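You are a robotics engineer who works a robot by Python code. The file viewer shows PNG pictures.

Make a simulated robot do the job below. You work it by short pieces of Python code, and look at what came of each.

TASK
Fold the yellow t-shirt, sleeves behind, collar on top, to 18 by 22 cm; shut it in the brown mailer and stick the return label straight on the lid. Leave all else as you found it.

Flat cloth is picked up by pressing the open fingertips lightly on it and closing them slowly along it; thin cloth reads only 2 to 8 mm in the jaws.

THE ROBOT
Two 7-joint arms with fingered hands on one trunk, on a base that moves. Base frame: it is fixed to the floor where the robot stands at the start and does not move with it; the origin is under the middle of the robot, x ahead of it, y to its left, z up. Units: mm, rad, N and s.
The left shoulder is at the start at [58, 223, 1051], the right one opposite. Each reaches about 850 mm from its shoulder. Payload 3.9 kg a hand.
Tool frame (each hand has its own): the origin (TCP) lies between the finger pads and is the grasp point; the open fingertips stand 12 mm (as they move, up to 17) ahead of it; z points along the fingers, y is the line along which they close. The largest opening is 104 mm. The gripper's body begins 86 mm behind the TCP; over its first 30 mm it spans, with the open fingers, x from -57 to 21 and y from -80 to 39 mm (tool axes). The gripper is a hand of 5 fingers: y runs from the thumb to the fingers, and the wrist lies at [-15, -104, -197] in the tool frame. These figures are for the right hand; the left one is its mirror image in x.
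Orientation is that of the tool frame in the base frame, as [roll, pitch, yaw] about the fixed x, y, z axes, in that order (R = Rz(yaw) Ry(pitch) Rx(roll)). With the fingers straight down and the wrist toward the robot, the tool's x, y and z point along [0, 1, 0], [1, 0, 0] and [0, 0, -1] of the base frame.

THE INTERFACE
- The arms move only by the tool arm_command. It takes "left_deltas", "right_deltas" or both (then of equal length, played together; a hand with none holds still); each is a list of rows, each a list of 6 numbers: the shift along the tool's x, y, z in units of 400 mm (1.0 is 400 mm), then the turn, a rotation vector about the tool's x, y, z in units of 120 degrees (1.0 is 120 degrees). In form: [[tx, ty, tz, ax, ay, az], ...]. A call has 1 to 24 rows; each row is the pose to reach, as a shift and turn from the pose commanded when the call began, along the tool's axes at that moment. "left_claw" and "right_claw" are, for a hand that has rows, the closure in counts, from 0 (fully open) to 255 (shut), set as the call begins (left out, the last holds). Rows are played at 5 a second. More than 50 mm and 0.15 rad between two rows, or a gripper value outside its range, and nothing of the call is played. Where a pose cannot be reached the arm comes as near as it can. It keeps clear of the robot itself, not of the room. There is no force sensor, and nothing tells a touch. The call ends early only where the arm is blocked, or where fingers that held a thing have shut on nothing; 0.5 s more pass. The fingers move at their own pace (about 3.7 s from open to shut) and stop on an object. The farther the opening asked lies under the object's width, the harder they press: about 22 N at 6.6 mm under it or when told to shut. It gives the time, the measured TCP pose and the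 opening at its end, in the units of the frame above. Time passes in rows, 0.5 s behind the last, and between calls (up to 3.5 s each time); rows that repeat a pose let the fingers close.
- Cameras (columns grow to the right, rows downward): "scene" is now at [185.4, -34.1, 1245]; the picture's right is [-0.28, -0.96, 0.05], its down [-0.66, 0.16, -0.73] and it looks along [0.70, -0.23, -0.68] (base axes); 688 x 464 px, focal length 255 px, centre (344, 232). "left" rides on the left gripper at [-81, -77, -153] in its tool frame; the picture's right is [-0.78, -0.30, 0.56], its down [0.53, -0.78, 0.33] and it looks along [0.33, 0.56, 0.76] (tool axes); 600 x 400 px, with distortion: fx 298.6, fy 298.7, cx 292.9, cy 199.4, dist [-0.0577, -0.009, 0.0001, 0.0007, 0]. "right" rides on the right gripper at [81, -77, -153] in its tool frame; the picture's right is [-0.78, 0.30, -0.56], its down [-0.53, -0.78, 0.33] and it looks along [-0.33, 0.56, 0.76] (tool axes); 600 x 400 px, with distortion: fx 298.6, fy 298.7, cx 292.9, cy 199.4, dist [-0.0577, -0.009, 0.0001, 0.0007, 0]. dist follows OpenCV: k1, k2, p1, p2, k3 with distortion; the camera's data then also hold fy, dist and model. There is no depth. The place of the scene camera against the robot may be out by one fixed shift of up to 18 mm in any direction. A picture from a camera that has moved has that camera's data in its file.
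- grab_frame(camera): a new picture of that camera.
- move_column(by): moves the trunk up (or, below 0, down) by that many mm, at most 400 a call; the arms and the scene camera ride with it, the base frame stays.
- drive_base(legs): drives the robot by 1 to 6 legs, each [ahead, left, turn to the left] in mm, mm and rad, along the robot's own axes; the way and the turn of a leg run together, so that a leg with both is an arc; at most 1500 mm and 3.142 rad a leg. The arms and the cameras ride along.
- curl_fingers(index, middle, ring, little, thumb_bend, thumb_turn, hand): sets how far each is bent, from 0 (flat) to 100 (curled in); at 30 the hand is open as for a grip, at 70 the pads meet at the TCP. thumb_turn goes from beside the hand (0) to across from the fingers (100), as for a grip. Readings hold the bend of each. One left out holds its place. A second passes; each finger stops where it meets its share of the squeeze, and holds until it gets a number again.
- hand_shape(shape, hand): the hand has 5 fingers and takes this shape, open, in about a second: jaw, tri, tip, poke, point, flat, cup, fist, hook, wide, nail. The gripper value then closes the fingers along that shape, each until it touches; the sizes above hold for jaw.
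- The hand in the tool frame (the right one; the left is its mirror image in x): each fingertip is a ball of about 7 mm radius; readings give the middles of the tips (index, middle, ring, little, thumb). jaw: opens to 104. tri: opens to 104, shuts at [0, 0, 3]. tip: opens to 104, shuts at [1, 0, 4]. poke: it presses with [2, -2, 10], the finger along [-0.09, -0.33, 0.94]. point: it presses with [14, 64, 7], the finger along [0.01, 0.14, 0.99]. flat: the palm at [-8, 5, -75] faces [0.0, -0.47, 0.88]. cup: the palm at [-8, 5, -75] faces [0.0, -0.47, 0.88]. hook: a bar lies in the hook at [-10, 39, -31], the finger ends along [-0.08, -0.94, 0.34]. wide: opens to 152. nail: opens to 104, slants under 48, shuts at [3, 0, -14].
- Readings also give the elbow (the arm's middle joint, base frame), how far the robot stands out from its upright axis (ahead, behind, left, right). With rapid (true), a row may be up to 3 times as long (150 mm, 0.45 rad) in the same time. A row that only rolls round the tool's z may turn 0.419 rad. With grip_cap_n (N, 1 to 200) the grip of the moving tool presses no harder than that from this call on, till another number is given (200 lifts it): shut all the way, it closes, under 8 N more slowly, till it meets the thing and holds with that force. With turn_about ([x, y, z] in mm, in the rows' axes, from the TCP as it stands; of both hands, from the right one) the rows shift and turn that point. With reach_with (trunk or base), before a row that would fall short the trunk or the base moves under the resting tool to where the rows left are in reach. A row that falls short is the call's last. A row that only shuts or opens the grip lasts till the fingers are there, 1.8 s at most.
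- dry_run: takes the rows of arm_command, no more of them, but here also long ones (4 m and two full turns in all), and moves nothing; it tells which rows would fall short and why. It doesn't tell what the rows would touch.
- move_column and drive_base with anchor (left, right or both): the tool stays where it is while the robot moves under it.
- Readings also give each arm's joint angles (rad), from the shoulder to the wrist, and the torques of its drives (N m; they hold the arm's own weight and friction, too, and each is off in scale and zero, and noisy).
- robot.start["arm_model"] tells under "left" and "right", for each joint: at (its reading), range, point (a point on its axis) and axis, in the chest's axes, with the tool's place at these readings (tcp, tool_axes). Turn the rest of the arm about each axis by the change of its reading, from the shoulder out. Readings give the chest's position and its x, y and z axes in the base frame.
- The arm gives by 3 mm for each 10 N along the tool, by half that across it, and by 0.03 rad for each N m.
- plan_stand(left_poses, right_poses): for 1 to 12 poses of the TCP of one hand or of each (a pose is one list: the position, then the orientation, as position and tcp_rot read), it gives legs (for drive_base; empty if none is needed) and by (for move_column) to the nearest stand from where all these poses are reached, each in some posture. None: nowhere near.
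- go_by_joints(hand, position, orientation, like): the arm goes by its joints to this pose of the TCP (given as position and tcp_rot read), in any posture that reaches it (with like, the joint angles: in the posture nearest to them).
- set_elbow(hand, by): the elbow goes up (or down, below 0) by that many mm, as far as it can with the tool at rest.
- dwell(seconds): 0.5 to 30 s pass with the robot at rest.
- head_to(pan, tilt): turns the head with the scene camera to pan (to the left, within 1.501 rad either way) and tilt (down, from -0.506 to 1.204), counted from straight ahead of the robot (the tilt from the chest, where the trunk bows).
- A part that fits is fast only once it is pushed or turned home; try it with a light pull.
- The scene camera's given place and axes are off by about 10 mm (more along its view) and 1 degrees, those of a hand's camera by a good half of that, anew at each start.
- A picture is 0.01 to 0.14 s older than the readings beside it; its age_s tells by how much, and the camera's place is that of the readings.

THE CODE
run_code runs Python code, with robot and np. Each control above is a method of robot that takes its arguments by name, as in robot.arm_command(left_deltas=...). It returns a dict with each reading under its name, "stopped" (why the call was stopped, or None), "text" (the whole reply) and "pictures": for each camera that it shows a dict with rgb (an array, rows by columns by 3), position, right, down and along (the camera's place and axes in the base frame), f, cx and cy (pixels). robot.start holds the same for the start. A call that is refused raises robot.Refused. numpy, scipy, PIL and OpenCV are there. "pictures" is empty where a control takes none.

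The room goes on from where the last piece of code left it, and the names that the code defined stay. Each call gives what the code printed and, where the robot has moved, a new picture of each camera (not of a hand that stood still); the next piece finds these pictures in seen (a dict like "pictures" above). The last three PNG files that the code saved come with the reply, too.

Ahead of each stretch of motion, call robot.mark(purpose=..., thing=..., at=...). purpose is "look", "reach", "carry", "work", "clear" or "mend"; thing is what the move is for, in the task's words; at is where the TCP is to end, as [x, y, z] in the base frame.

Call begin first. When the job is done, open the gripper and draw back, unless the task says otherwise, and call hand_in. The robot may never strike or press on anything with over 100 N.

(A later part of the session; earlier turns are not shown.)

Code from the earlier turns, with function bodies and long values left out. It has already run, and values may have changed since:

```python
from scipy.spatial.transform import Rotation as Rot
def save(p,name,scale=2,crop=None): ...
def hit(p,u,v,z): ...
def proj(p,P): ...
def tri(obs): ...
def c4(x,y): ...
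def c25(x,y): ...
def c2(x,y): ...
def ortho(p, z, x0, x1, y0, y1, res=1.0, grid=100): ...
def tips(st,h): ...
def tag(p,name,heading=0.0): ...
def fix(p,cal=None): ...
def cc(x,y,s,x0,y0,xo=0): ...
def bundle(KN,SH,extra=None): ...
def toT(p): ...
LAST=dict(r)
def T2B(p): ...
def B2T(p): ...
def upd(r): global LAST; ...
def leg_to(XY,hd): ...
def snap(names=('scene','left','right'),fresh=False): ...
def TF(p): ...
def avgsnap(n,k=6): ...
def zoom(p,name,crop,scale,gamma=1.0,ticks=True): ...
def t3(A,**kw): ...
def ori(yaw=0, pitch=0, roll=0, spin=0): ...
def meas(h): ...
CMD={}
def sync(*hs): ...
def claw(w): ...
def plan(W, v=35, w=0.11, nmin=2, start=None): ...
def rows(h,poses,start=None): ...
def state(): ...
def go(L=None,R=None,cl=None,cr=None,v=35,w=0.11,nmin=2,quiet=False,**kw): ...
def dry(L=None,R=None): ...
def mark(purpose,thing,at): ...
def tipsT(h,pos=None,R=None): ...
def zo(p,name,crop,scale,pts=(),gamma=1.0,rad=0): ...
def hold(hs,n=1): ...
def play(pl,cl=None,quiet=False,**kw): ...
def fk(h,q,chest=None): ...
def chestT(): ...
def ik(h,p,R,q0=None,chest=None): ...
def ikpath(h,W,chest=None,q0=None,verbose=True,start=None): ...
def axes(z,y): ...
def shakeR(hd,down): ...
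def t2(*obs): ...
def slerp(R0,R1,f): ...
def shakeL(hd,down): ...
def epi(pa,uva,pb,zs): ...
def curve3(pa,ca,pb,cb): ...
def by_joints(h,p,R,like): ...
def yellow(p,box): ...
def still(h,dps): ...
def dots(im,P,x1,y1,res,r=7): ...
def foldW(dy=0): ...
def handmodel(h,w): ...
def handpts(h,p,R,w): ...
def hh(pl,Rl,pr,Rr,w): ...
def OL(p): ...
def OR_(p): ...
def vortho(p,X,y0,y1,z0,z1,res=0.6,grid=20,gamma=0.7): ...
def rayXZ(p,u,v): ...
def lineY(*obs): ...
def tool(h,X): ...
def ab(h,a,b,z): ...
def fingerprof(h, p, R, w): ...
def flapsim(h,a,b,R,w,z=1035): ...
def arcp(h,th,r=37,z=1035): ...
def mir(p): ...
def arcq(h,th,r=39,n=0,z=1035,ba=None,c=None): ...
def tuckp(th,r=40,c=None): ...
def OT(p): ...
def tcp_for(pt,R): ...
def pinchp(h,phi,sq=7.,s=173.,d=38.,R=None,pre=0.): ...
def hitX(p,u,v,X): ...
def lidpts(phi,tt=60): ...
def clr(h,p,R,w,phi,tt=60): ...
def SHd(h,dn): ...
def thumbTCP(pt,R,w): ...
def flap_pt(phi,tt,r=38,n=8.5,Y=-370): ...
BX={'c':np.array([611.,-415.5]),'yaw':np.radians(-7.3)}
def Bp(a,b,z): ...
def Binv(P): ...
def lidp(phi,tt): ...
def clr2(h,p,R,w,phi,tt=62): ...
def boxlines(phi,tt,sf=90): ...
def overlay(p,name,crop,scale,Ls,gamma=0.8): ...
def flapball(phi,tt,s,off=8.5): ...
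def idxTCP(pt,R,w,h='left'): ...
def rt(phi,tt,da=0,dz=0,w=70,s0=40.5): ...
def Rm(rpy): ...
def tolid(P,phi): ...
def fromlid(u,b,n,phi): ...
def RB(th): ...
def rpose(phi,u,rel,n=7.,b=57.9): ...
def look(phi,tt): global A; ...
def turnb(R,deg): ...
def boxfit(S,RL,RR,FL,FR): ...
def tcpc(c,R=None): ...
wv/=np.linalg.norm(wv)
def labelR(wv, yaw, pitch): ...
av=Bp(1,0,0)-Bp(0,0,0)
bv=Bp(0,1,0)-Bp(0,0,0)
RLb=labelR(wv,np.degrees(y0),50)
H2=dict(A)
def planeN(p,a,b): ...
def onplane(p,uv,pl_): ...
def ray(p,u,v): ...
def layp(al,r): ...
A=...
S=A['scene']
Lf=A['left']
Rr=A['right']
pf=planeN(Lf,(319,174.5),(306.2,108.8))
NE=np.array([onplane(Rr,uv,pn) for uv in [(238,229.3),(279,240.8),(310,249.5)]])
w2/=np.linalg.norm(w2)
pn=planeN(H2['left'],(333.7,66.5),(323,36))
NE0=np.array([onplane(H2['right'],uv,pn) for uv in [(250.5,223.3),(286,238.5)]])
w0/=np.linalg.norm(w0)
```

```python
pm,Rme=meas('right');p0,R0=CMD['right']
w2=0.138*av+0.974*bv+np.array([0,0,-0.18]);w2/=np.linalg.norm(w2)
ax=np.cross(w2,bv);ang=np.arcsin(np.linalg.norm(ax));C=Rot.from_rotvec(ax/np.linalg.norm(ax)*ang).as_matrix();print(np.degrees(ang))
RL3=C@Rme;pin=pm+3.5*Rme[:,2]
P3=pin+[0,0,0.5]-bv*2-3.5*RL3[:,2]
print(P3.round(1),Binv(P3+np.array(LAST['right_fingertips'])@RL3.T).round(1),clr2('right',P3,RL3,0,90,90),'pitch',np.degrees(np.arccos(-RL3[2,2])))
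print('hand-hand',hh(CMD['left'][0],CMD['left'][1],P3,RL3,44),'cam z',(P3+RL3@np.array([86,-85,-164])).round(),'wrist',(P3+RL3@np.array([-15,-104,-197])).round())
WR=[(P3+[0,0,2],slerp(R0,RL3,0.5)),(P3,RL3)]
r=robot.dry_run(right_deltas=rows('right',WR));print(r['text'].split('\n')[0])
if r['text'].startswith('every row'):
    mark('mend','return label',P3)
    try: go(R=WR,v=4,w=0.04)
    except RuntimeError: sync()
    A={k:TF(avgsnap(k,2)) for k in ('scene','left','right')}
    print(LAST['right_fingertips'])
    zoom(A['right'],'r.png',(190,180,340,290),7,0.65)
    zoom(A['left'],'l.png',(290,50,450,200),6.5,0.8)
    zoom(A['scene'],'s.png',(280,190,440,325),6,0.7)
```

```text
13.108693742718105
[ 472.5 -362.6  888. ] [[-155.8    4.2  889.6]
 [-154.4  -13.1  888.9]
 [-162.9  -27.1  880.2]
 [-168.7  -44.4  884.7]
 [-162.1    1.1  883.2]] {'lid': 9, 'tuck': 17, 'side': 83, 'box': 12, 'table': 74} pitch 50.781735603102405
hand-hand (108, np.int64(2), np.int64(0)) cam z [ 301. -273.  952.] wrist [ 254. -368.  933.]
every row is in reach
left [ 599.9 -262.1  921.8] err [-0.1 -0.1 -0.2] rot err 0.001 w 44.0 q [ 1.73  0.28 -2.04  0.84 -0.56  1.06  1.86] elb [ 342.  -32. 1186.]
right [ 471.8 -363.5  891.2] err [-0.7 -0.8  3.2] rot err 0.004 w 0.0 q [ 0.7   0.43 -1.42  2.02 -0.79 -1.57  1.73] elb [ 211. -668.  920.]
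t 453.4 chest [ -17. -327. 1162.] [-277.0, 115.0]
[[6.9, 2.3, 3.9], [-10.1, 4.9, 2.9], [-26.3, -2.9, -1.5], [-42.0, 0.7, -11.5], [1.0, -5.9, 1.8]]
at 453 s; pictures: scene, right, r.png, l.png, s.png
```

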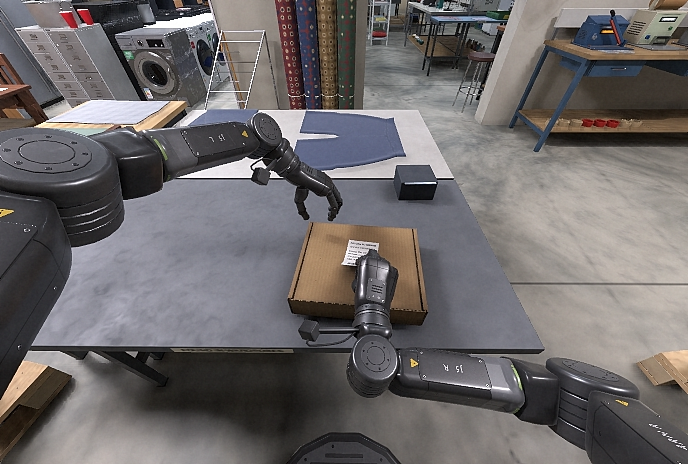

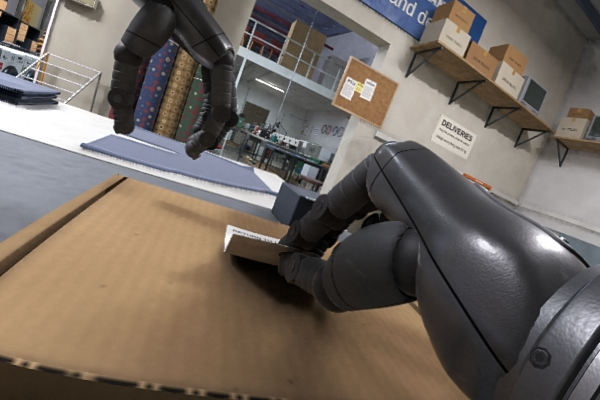

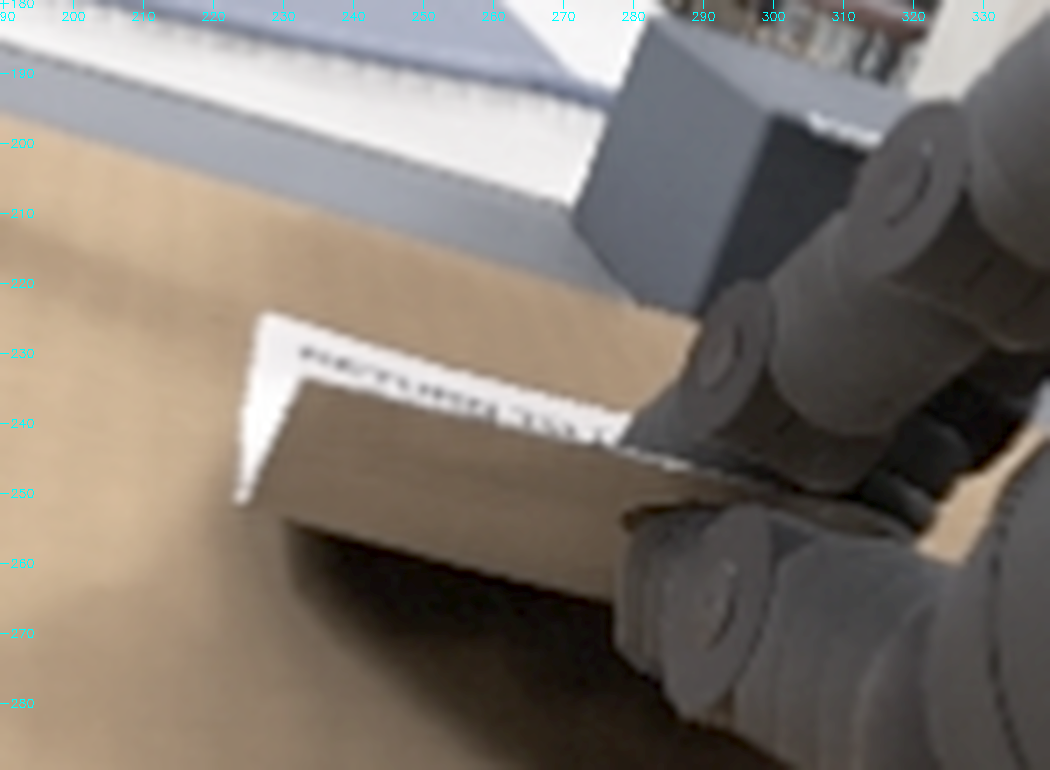

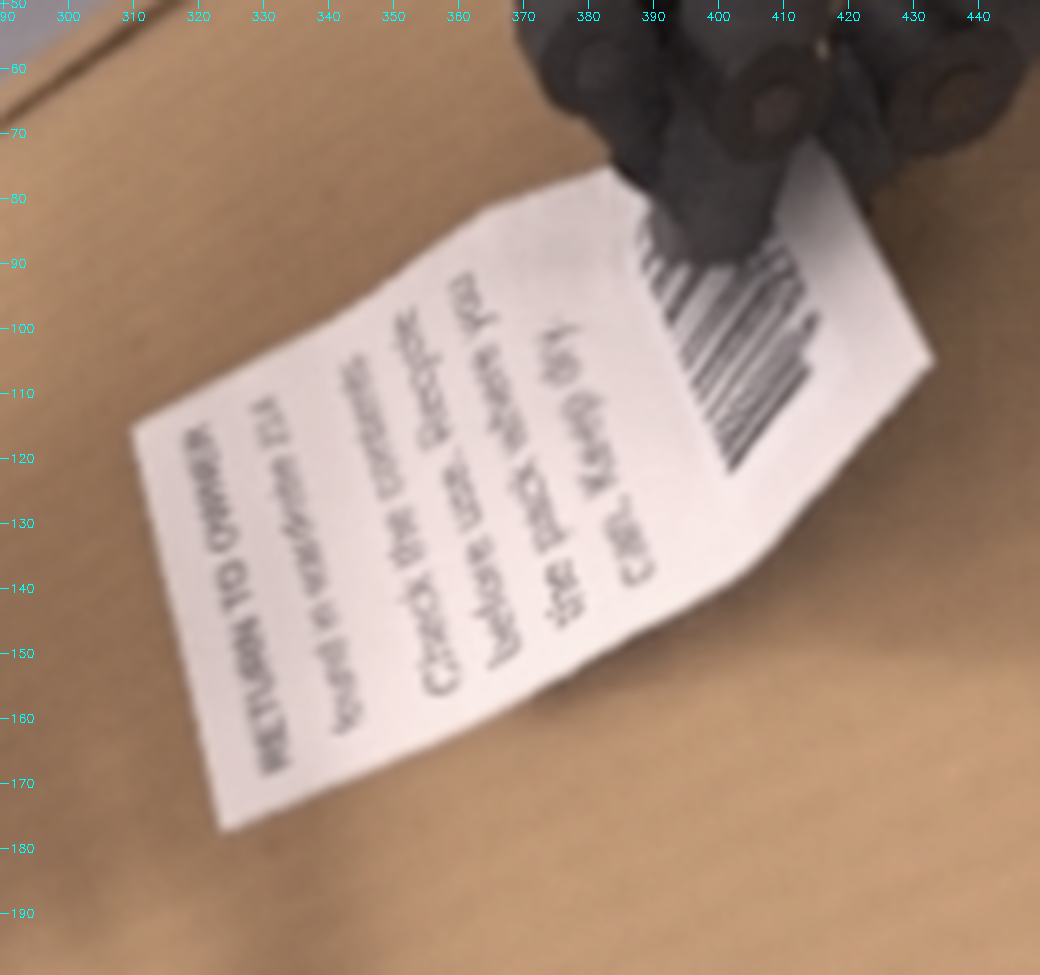

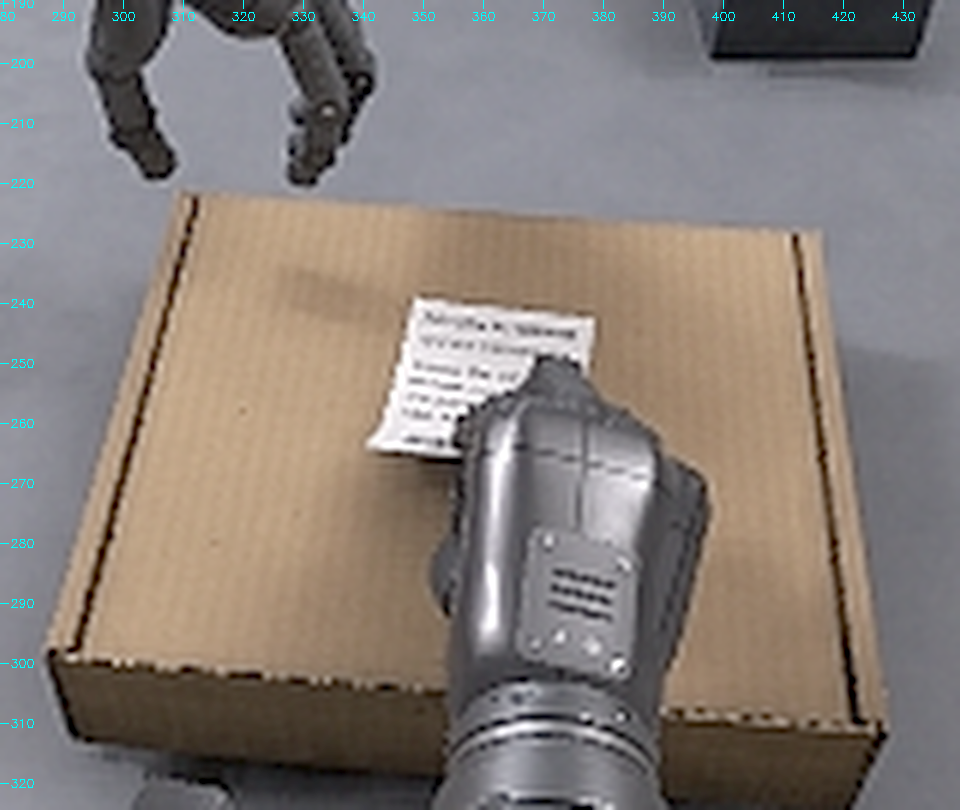

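```python
Lf=A['left'];Rr=A['right'];S=A['scene']
pf=planeN(Lf,(323.3,177.5),(309.3,115))
print('far',Binv(np.array([onplane(Rr,uv,pf) for uv in [(226.3,224),(250,231),(279,238.3)]])).round(1))
pn=planeN(Lf,(433.3,105),(417,74))
NE=np.array([onplane(Rr,uv,pn) for uv in [(232.5,233.3),(278,243),(300,249)]]);print('near',Binv(NE).round(1))
w2=NE[0]-NE[2];w2/=np.linalg.norm(w2);print('near-edge dir (a,b,z)',np.array([w2@av,w2@bv,w2[2]]).round(3),'tool',(w2@meas('right')[1]).round(3))
print('FL',Binv(t3(A,left=(323.3,177.5),right=(226.3,224))[0]),'hinge L',Binv(t3(A,left=(404,138),right=(223.3,251.7))[0]),'NL',Binv(t3(A,left=(433.3,105),right=(232.5,233.3))[0]))
print('FR',Binv(t3(A,left=(309.3,115),scene=(378.7,242))[0]),Binv(t3(A,left=(323.3,177.5),scene=(348.5,238.7))[0]))
print(Binv(np.array([hit(Lf,*uv,865.5) for uv in [(323.3,177.5),(309.3,115),(360,162.5),(340,99.5)]])).round(1))
print(LAST['right_joint torques'],LAST['text'])
```

```text
far [[-61.9  31.6 865.4]
 [-63.6   8.8 865.8]
 [-66.3 -19.5 867.6]]
near [[-166.1   40.2  895.5]
 [-167.6   13.5  897.8]
 [-168.5   -0.4  898.2]]
near-edge dir (a,b,z) [ 0.06  1.   -0.07] tool [ 0.94 -0.21  0.25]
FL [[-61.84  31.66 865.3 ]] hinge L [[-138.51   38.    871.1 ]] NL [[-166.02   40.96  894.9 ]]
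FR [[-66.6  -45.76 867.6 ]] [[-61.    31.24 865.9 ]]
[[ -61.9   32.   865.5]
 [ -67.2  -46.4  865.5]
 [ -98.    36.3  865.5]
 [-102.6  -41.5  865.5]]
[8.54, 0.8, 1.98, 3.52, 0.52, 0.14, -0.04] time: 453.4
left_position: [653.5, -38.4, 921.8]
left_tcp_rot: [3.142, 0.0, 0.387]
left_grip_width: 44.0
left_shape: jaw
left_bend: [53.0, 53.0, 53.0, 53.0, 52.0, 100.0]
left_fingertips: [[-6.3, 28.2, 4.6], [10.7, 28.9, 3.3], [27.8, 30.0, -0.2], [41.9, 32.2, -12.0], [-0.2, -30.6, 3.0]]
left_joint angles: [1.73, 0.278, -2.035, 0.845, -0.557, 1.058, 1.859]
left_joint torques: [25.83, 0.67, 4.84, -2.2, 0.52, -0.25, -0.02]
left_elbow: [332.0, 88.0, 1186.0]
right_position: [568.4, -177.8, 891.2]
right_tcp_rot: [2.282, -0.264, 1.823]
right_grip_width: 0.0
right_shape: jaw
right_bend: [70.0, 71.0, 73.0, 72.0, 70.0, 100.0]
right_fingertips: [[6.9, 2.3, 3.9], [-10.1, 4.9, 2.9], [-26.3, -2.9, -1.5], [-42.0, 0.7, -11.5], [1.0, -5.9, 1.8]]
right_joint angles: [0.705, 0.429, -1.422, 2.023, -0.792, -1.569, 1.731]
right_joint torques: [8.54, 0.8, 1.98, 3.52, 0.52, 0.14, -0.04]
right_elbow: [429.0, -554.0, 920.0]
right joints allow a turn about the tool's z of: [1.396, -2.443]
trunk travel left (down, up): [-277.0, 115.0]
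robot x, y, heading: [113.8, -307.0, 0.351]
stands out: [660.0, 380.0, 370.0, 400.0]
chest position: [97.5, -312.4, 1161.7]
chest axes: [[0.938, 0.3429, -0.0497], [-0.3434, 0.9392, 0.0001], [0.0467, 0.017, 0.9988]]
head pan, tilt: [0.0, 0.75]
at 453 s; pictures: none, as the robot has not moved
```

```python
p0,R0=CMD['right'];pin=meas('right')[0]+3.5*R0[:,2]
C1=Rot.from_rotvec(av*np.radians(3)).as_matrix();C2=Rot.from_euler('z',4.4,degrees=True).as_matrix()
piv=Bp(-72,-6,866)
P4=pin+C1@(p0-pin);P4=piv+C2@(P4-piv)+[0,0,-3];RL4=C2@C1@R0
print((C2@C1@w2)@np.array([av,bv,[0,0,1]]).T,P4.round(1),Binv(P4+np.array(LAST['right_fingertips'])@RL4.T).round(1),clr2('right',P4,RL4,0,90,90))
mark('mend','return label',P4)
try: go(R=[(P4,RL4)],v=3,w=0.03)
except RuntimeError: sync()
A={k:TF(avgsnap(k,2)) for k in ('scene','left','right')}
print(LAST['right_fingertips'])
zoom(A['right'],'r.png',(190,180,340,290),7,0.65)
zoom(A['left'],'l.png',(290,50,450,200),6.5,0.8)
zoom(A['scene'],'s.png',(280,190,440,325),6,0.7)
```

```text
[-0.02  1.   -0.01] [ 471.7 -369.3  885. ] [[-156.4   -1.4  886.4]
 [-154.3  -18.3  883.5]
 [-161.6  -33.3  875.6]
 [-165.5  -51.4  879.5]
 [-163.1   -6.   879.9]] {'lid': 6, 'tuck': 14, 'side': 74, 'box': 9, 'table': 71}
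left [ 599.8 -261.4  921.9] err [-0.2  0.6 -0.1] rot err 0.002 w 44.0 q [ 1.73  0.28 -2.04  0.84 -0.56  1.06  1.86] elb [ 342.  -32. 1186.]
right [ 470.8 -368.4  889.6] err [-0.9  0.9  4.6] rot err 0.010 w 0.0 q [ 0.7   0.51 -1.42  2.06 -0.79 -1.46  1.82] elb [ 203. -693.  926.]
t 455.0 chest [ -17. -326. 1162.] [-277.0, 115.0]
[[6.7, 1.5, 4.5], [-10.1, 4.9, 2.9], [-26.8, -2.9, -2.0], [-42.0, 0.7, -11.5], [1.1, -7.1, 3.6]]
at 455 s; pictures: scene, right, r.png, l.png, s.png
```

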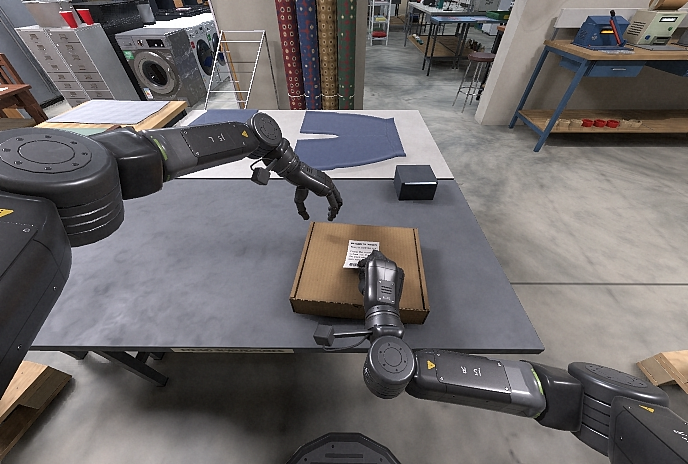

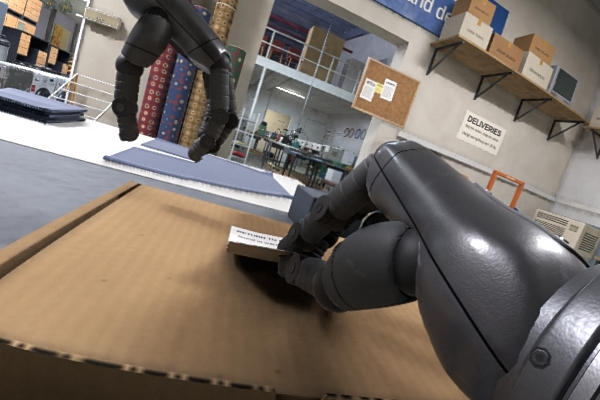

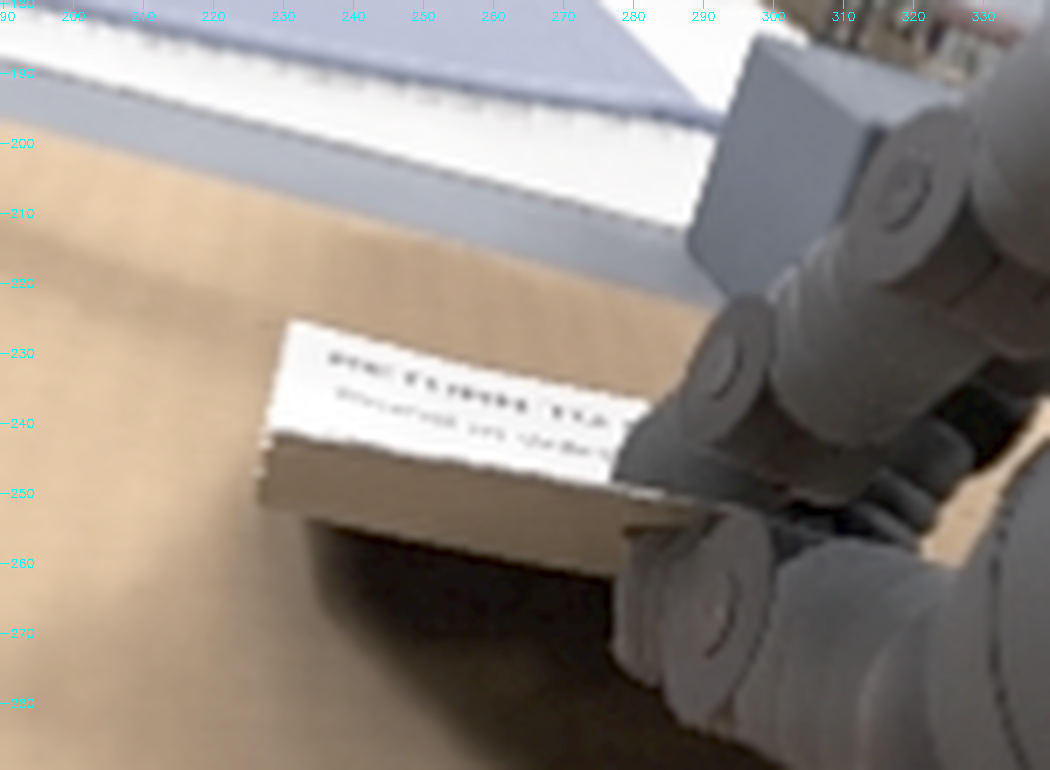

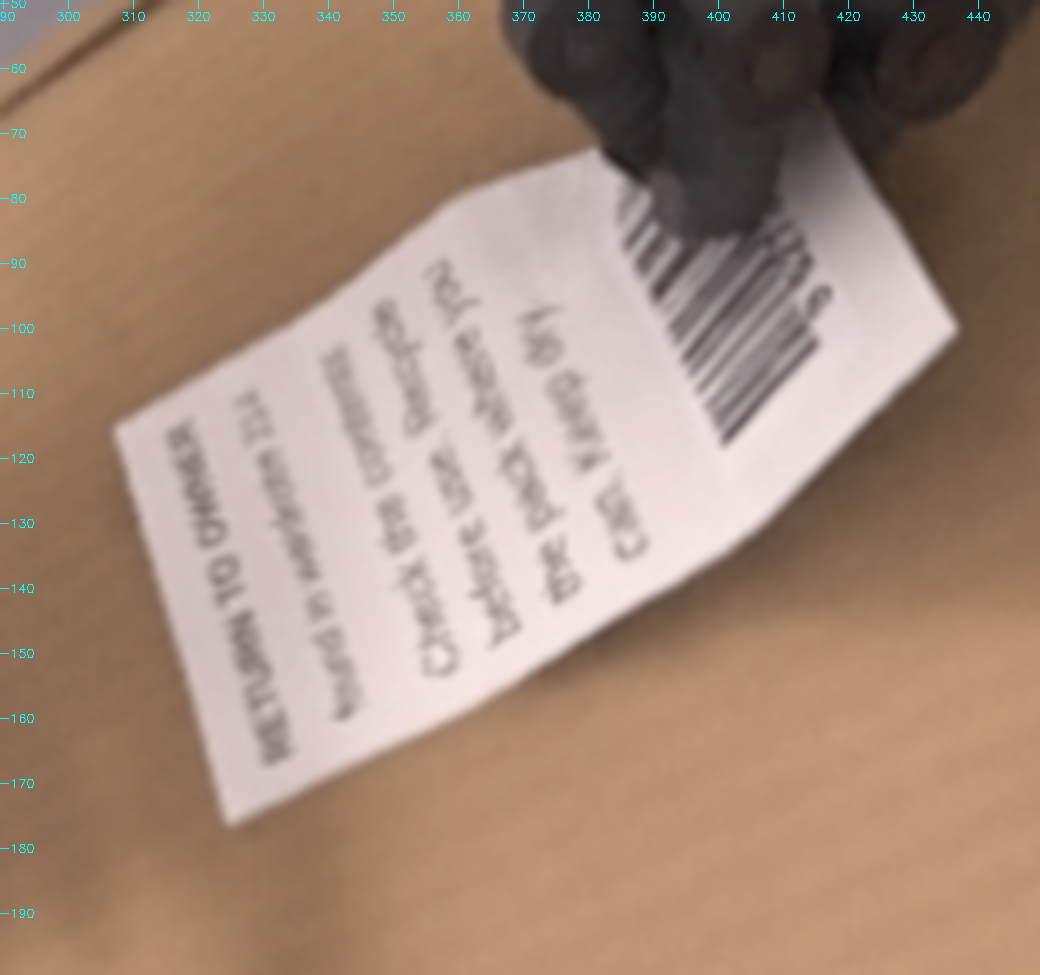

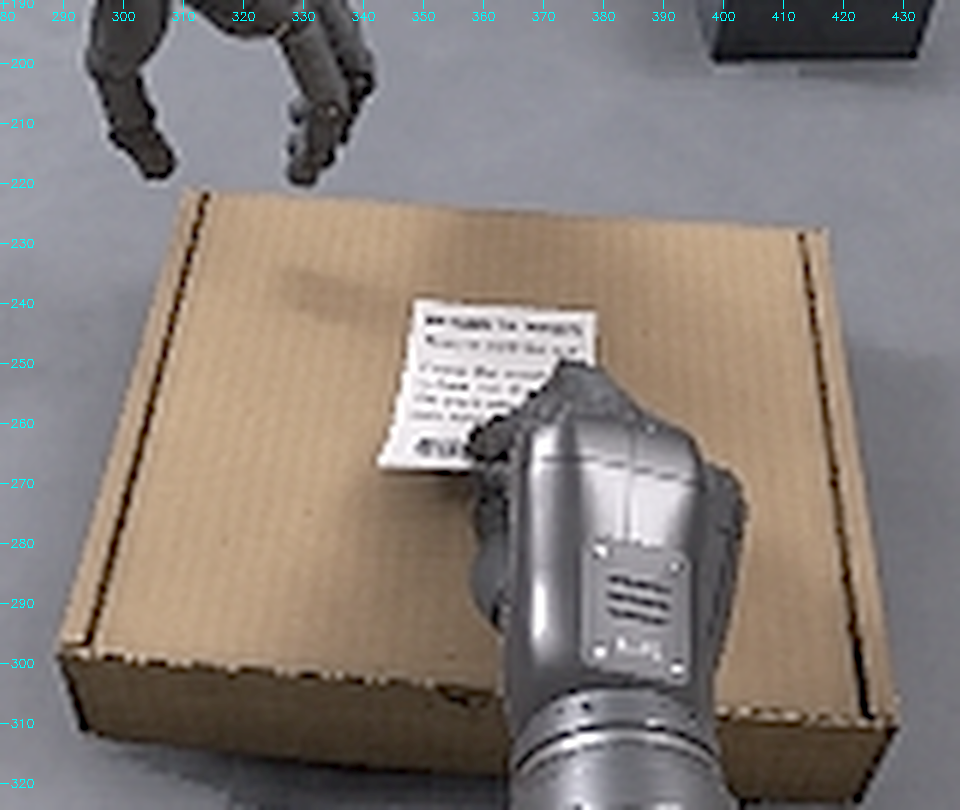

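```python
Lf=A['left'];Rr=A['right'];S=A['scene']
zoom(Lf,'l.png',(230,0,600,340),3,0.8)
c1,y1=boxfit(S,(310.2,220.8),(417.7,228.2),(288.3,297),(429.6,310.8))
def seam(p,us,vr,z):
    g=p['rgb'].astype(float).mean(2);out=[]
    for u in us:
        v0=int(vr(u));col=g[v0-8:v0+9,u-1:u+2].mean(1);w=np.maximum(0,np.median(col)*0.8-col);out.append(hit(p,u,v0-8+(w*np.arange(17)).sum()/w.sum(),z))
    P=np.array(out);k=np.polyfit(P[:,0],P[:,1],1);return np.degrees(np.arctan(k[0])),P
ya,P=seam(Lf,range(340,590,20),lambda u:274.5-(u-400)*0.364-4,864.5);print('seam heading',ya,P[[0,-1]].round(1))
BX['c']=c1+120*np.array([np.cos(y1),np.sin(y1)]);BX['yaw']=y1
av=Bp(1,0,0)-Bp(0,0,0);bv=Bp(0,1,0)-Bp(0,0,0)
print('FL',Binv(t3(A,left=(324.7,176.5),right=(230.7,225))[0]),'hinge L',Binv(t3(A,left=(406,131),right=(226,251.5))[0]),'NL',Binv(t3(A,left=(437,100),right=(228,241.3))[0]))
P=Binv(np.array([hit(Lf,*uv,865.5) for uv in [(324.7,176.5),(306.7,115.3),(360,159.5),(340,95.5)]]));print(P.round(1))
print('far edge',np.degrees(np.arctan2(-(P[0,0]-P[1,0]),P[0,1]-P[1,1])).round(1),'left side',np.degrees(np.arctan2(P[0,1]-P[2,1],P[0,0]-P[2,0])).round(1),'right side',np.degrees(np.arctan2(P[1,1]-P[3,1],P[1,0]-P[3,0])).round(1))
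print('scene',Binv(np.array([hit(S,*uv,863) for uv in [(348.5,239),(379,241.5)]])).round(1))
print(Binv(tipsT('right')).round(1))
```

```text
[[647.5, -233.4], [620.0, -526.5], [408.5, -211.1], [379.0, -503.2]] centre [ 513.8 -368.6] yaw -5.5 [-5.4 -5.6] size 241.0 294.0
seam heading -5.454966339638909 [[ 597.2 -239.3  864.5]
 [ 434.5 -223.8  864.5]]
FL [[-64.59  35.43 865.4 ]] hinge L [[-143.49   37.87  872.2 ]] NL [[-171.62   39.99  890.6 ]]
[[ -64.8   36.   865.5]
 [ -65.6  -43.9  865.5]
 [-100.2   37.8  865.5]
 [-105.4  -42.   865.5]]
far edge -0.6 left side -2.8 right side -2.8
scene [[-59.2  35.  863. ]
 [-60.  -43.4 863. ]]
[[-158.9    3.2  890. ]
 [-156.6  -13.7  888.2]
 [-164.2  -29.4  880.4]
 [-167.8  -46.9  884.1]
 [-164.9   -0.7  882.6]]
at 455 s; pictures: l.png
```

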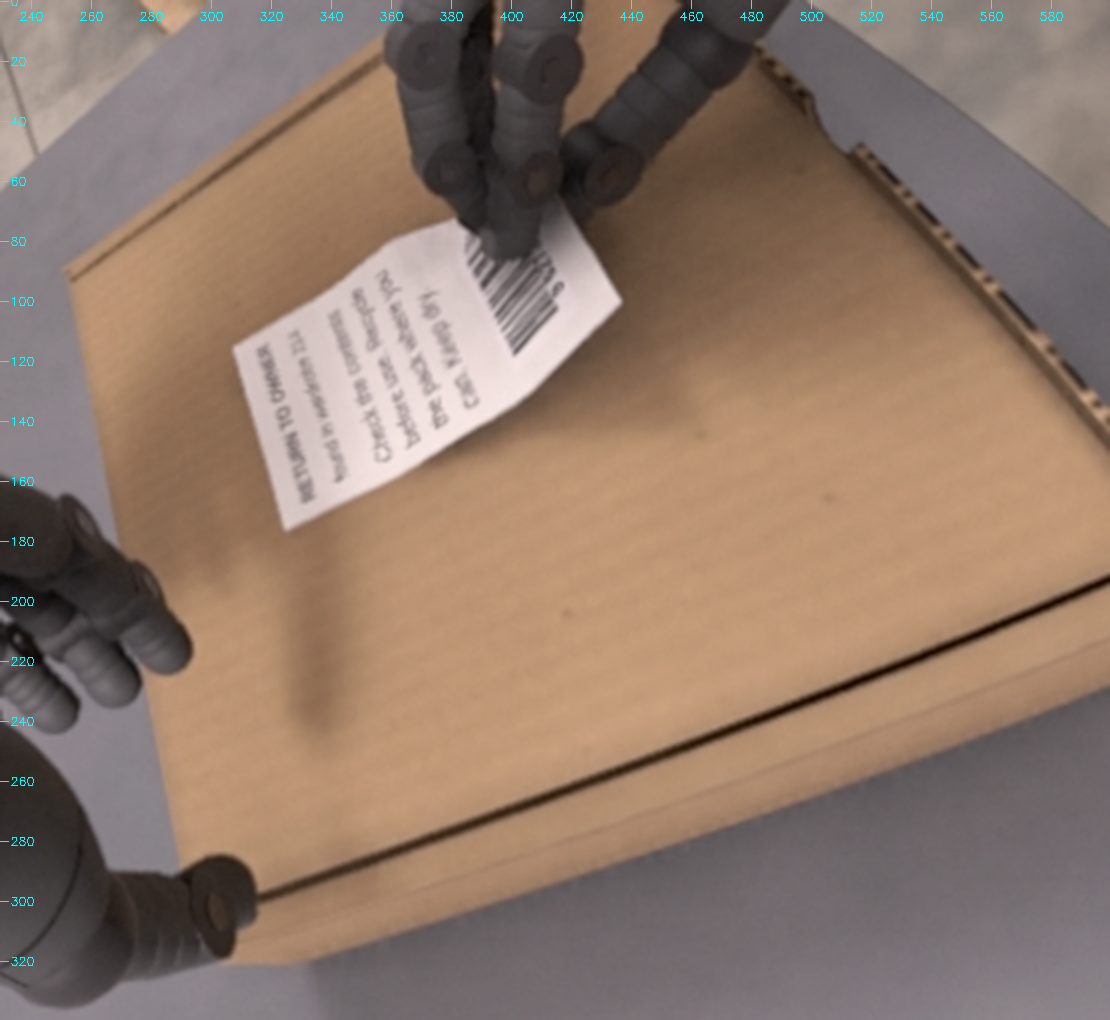

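```python
RP=ori(-92,0,0)
PP=Bp(-84,-4,871)
WL=[(Bp(-70,50,915),slerp(CMD['left'][1],RP,0.6)),(Bp(-83,-1,895),RP),(Bp(-84,-4,879),RP),(PP,RP)]
pl=plan({'left':WL},v=[18,16,7,4],w=0.08);pl['left']+=[pl['left'][-1]]
pr,Rr_=meas('right')
print(len(pl['left']),min(hh(a,b,pr,Rr_,32)[0] for a,b in pl['left']))
r=robot.dry_run(left_deltas=rows('left',WL));print(r['text'].split('\n')[0])
if r['text'].startswith('every row'):
    mark('work','return label',PP)
    try: play(pl,{'left':claw(32)})
    except RuntimeError: sync()
    A={k:TF(avgsnap(k,2)) for k in ('scene','left','right')}
    print(Binv(tipsT('left')).round(1),LAST['left_fingertips'])
    zoom(A['right'],'r.png',(190,160,360,300),6,0.65)
    zoom(A['left'],'l.png',(230,80,500,340),4,0.8)
    zoom(A['scene'],'s.png',(280,190,440,325),6,0.7)
```

```text
14 41
every row is in reach
left [ 549.2 -377.8  877.5] err [-0.  -1.8  6.5] rot err 0.012 w 31.4 q [ 1.68  0.12 -2.05  0.97 -0.6   0.85  1.98] elb [ 351.  -84. 1171.]
right [ 470.9 -369.5  889.2] err [-0.8 -0.2  4.2] rot err 0.010 w 0.0 q [ 0.7   0.51 -1.42  2.05 -0.79 -1.45  1.82] elb [ 203. -693.  926.]
t 458.3 chest [ -18. -327. 1162.] [-277.0, 115.0]
[[-88.3 -27.7 873.7]
 [-71.  -27.3 875. ]
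 [-54.3 -27.1 878.4]
 [-40.4 -28.7 890.1]
 [-86.3  18.9 874.3]] [[-5.9, 21.5, 4.0], [11.4, 22.2, 2.8], [28.1, 23.2, -0.6], [41.9, 25.8, -12.2], [-0.8, -24.9, 2.9]]
at 458 s; pictures: scene, left, r.png, l.png, s.png
```

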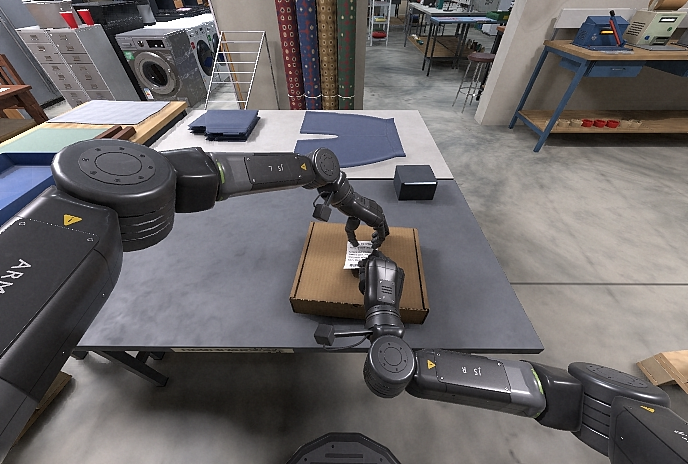

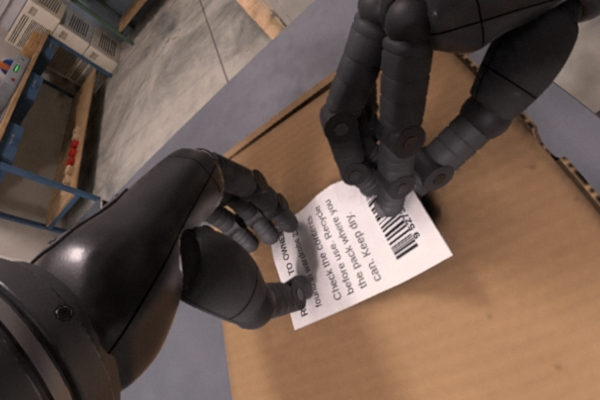

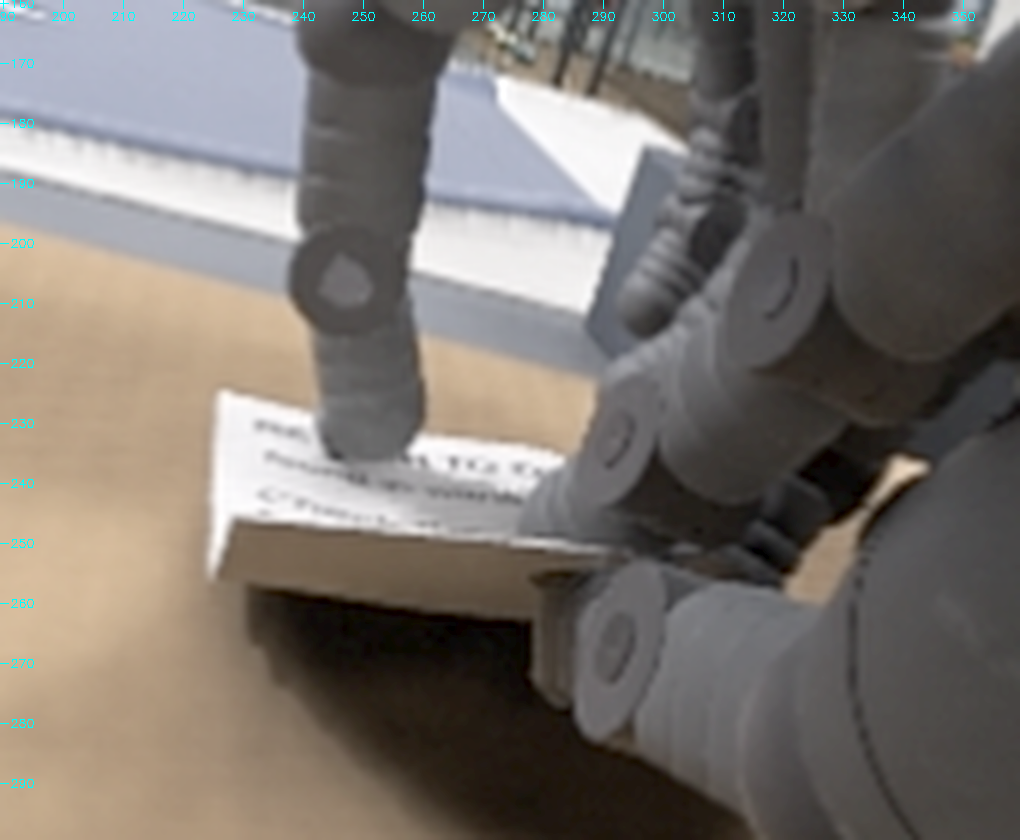

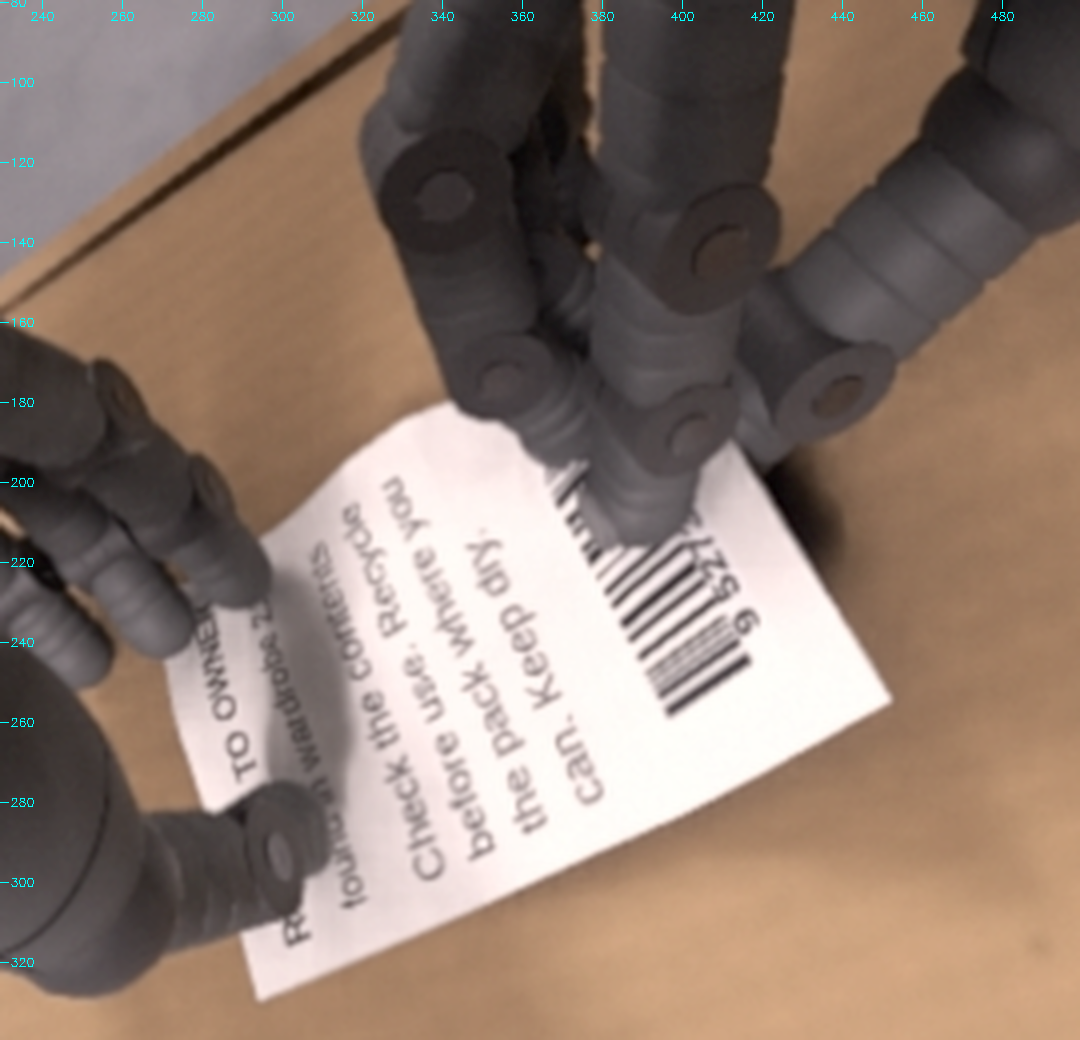

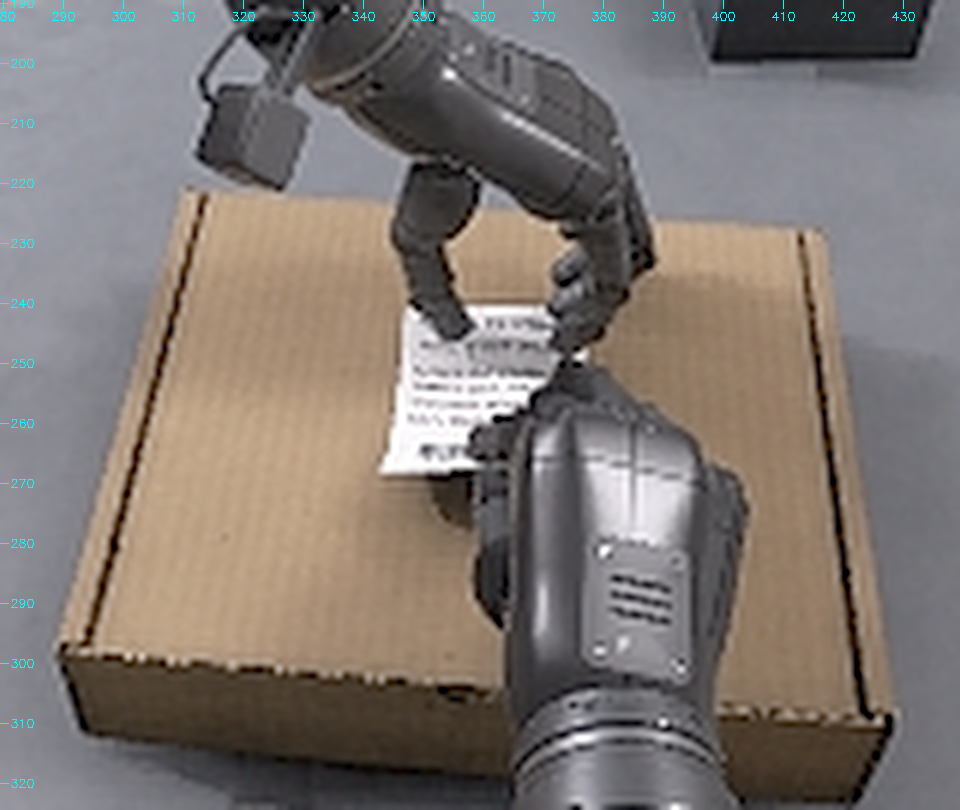

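```python
Lf=A['left'];Rr=A['right'];S=A['scene']
print('FL',Binv(t3(A,left=(294,329.5),right=(226,224.3))[0]),'NL',Binv(t3(A,left=(452.5,254.3),right=(228,245.5))[0]))
P=Binv(np.array([hit(Lf,*uv,865.5) for uv in [(294,329.5),(289.5,312),(280.7,282),(273,258),(270.5,245),(325,317),(350,306.5)]]));print(P.round(1))
pf=planeN(Lf,(294,329.5),(273,258))
print('far',Binv(np.array([onplane(Rr,uv,pf) for uv in [(226,224.3),(241,228),(262,231.7),(282,233.7)]])).round(1))
ya,P=seam(Lf,range(232,330,10),lambda u:157-(u-230)*0.705,864.5);print('right seam heading',ya,Binv(P[[0,-1]]).round(1))
zoom(TF(avgsnap('scene',6)),'s.png',(332,225,392,275),16,0.8)
```

```text
FL [[-67.63  38.85 866.  ]] NL [[-173.3    38.62  889.  ]]
[[ -67.4   39.1  865.5]
 [ -67.1   27.7  865.5]
 [ -65.7    6.2  865.5]
 [ -63.8  -13.   865.5]
 [ -64.1  -23.6  865.5]
 [ -91.2   38.9  865.5]
 [-109.    38.6  865.5]]
far [[-67.7  38.5 866.1]
 [-66.6  24.3 865.8]
 [-66.    4.4 867.2]
 [-66.7 -14.4 870.3]]
right seam heading -4.121262410754629 [[ -40.8 -125.5  864.5]
 [-147.9 -131.2  864.5]]
at 458 s; pictures: s.png
```

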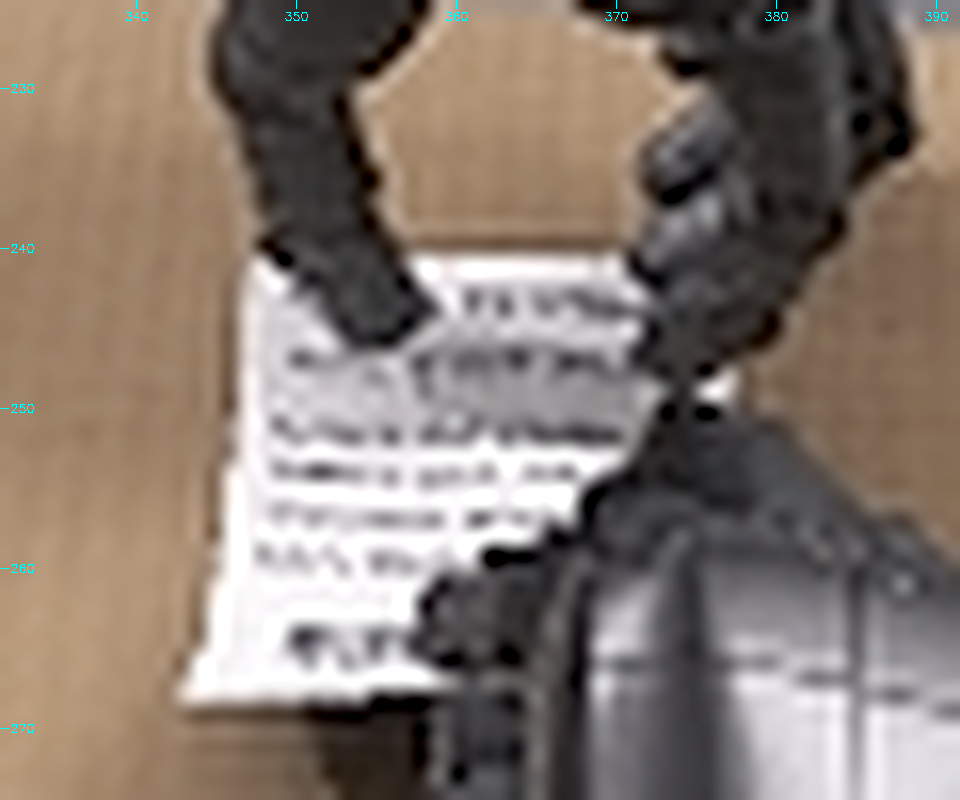

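```python
p0,R0=CMD['right']
W=[(p0+[0,0,6]-av*1,R0),(p0+[0,0,7]-av*16,R0),(p0+[0,0,12]-av*34,R0),(p0+[0,0,34]-av*50-bv*10,R0)]
pl=plan({'right':W},v=[2,6,9,12])
print(len(pl['right']))
r=robot.dry_run(right_deltas=rows('right',W));print(r['text'].split('\n')[0])
if r['text'].startswith('every row'):
    mark('clear','return label',W[-1][0])
    try: play(pl,{'right':claw(17)})
    except RuntimeError: sync('right')
    A={k:TF(avgsnap(k,2)) for k in ('scene','left','right')}
    print(Binv(tipsT('left')).round(1),Binv(tipsT('right')).round(1))
    zoom(A['right'],'r.png',(150,160,360,330),5,0.65)
    zoom(A['left'],'l.png',(230,80,500,340),4,0.8)
    zoom(A['scene'],'s.png',(280,190,440,325),6,0.7)
```

```text
12
every row is in reach
left [ 549.7 -377.   877.1] err [ 0.5 -1.   6.1] rot err 0.005 w 31.4 q [ 1.68  0.12 -2.05  0.97 -0.61  0.85  1.98] elb [ 350.  -84. 1172.]
right [ 421.3 -374.5  918.5] err [ 0.3  0.  -0.5] rot err 0.003 w 17.4 q [ 0.65  0.53 -1.44  2.25 -0.83 -1.59  1.71] elb [ 190. -699.  922.]
t 462.7 chest [ -17. -327. 1162.] [-277.0, 115.0]
[[-88.3 -27.2 873.6]
 [-71.2 -26.9 872.3]
 [-53.9 -26.4 877.9]
 [-40.  -28.1 889.6]
 [-85.7  19.9 874.1]] [[-198.2  -10.6  929.5]
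 [-197.7  -26.6  922.8]
 [-199.4  -43.7  921.8]
 [-205.2  -60.8  925.2]
 [-220.4  -10.4  904. ]]
at 463 s; pictures: scene, right, r.png, l.png, s.png
```

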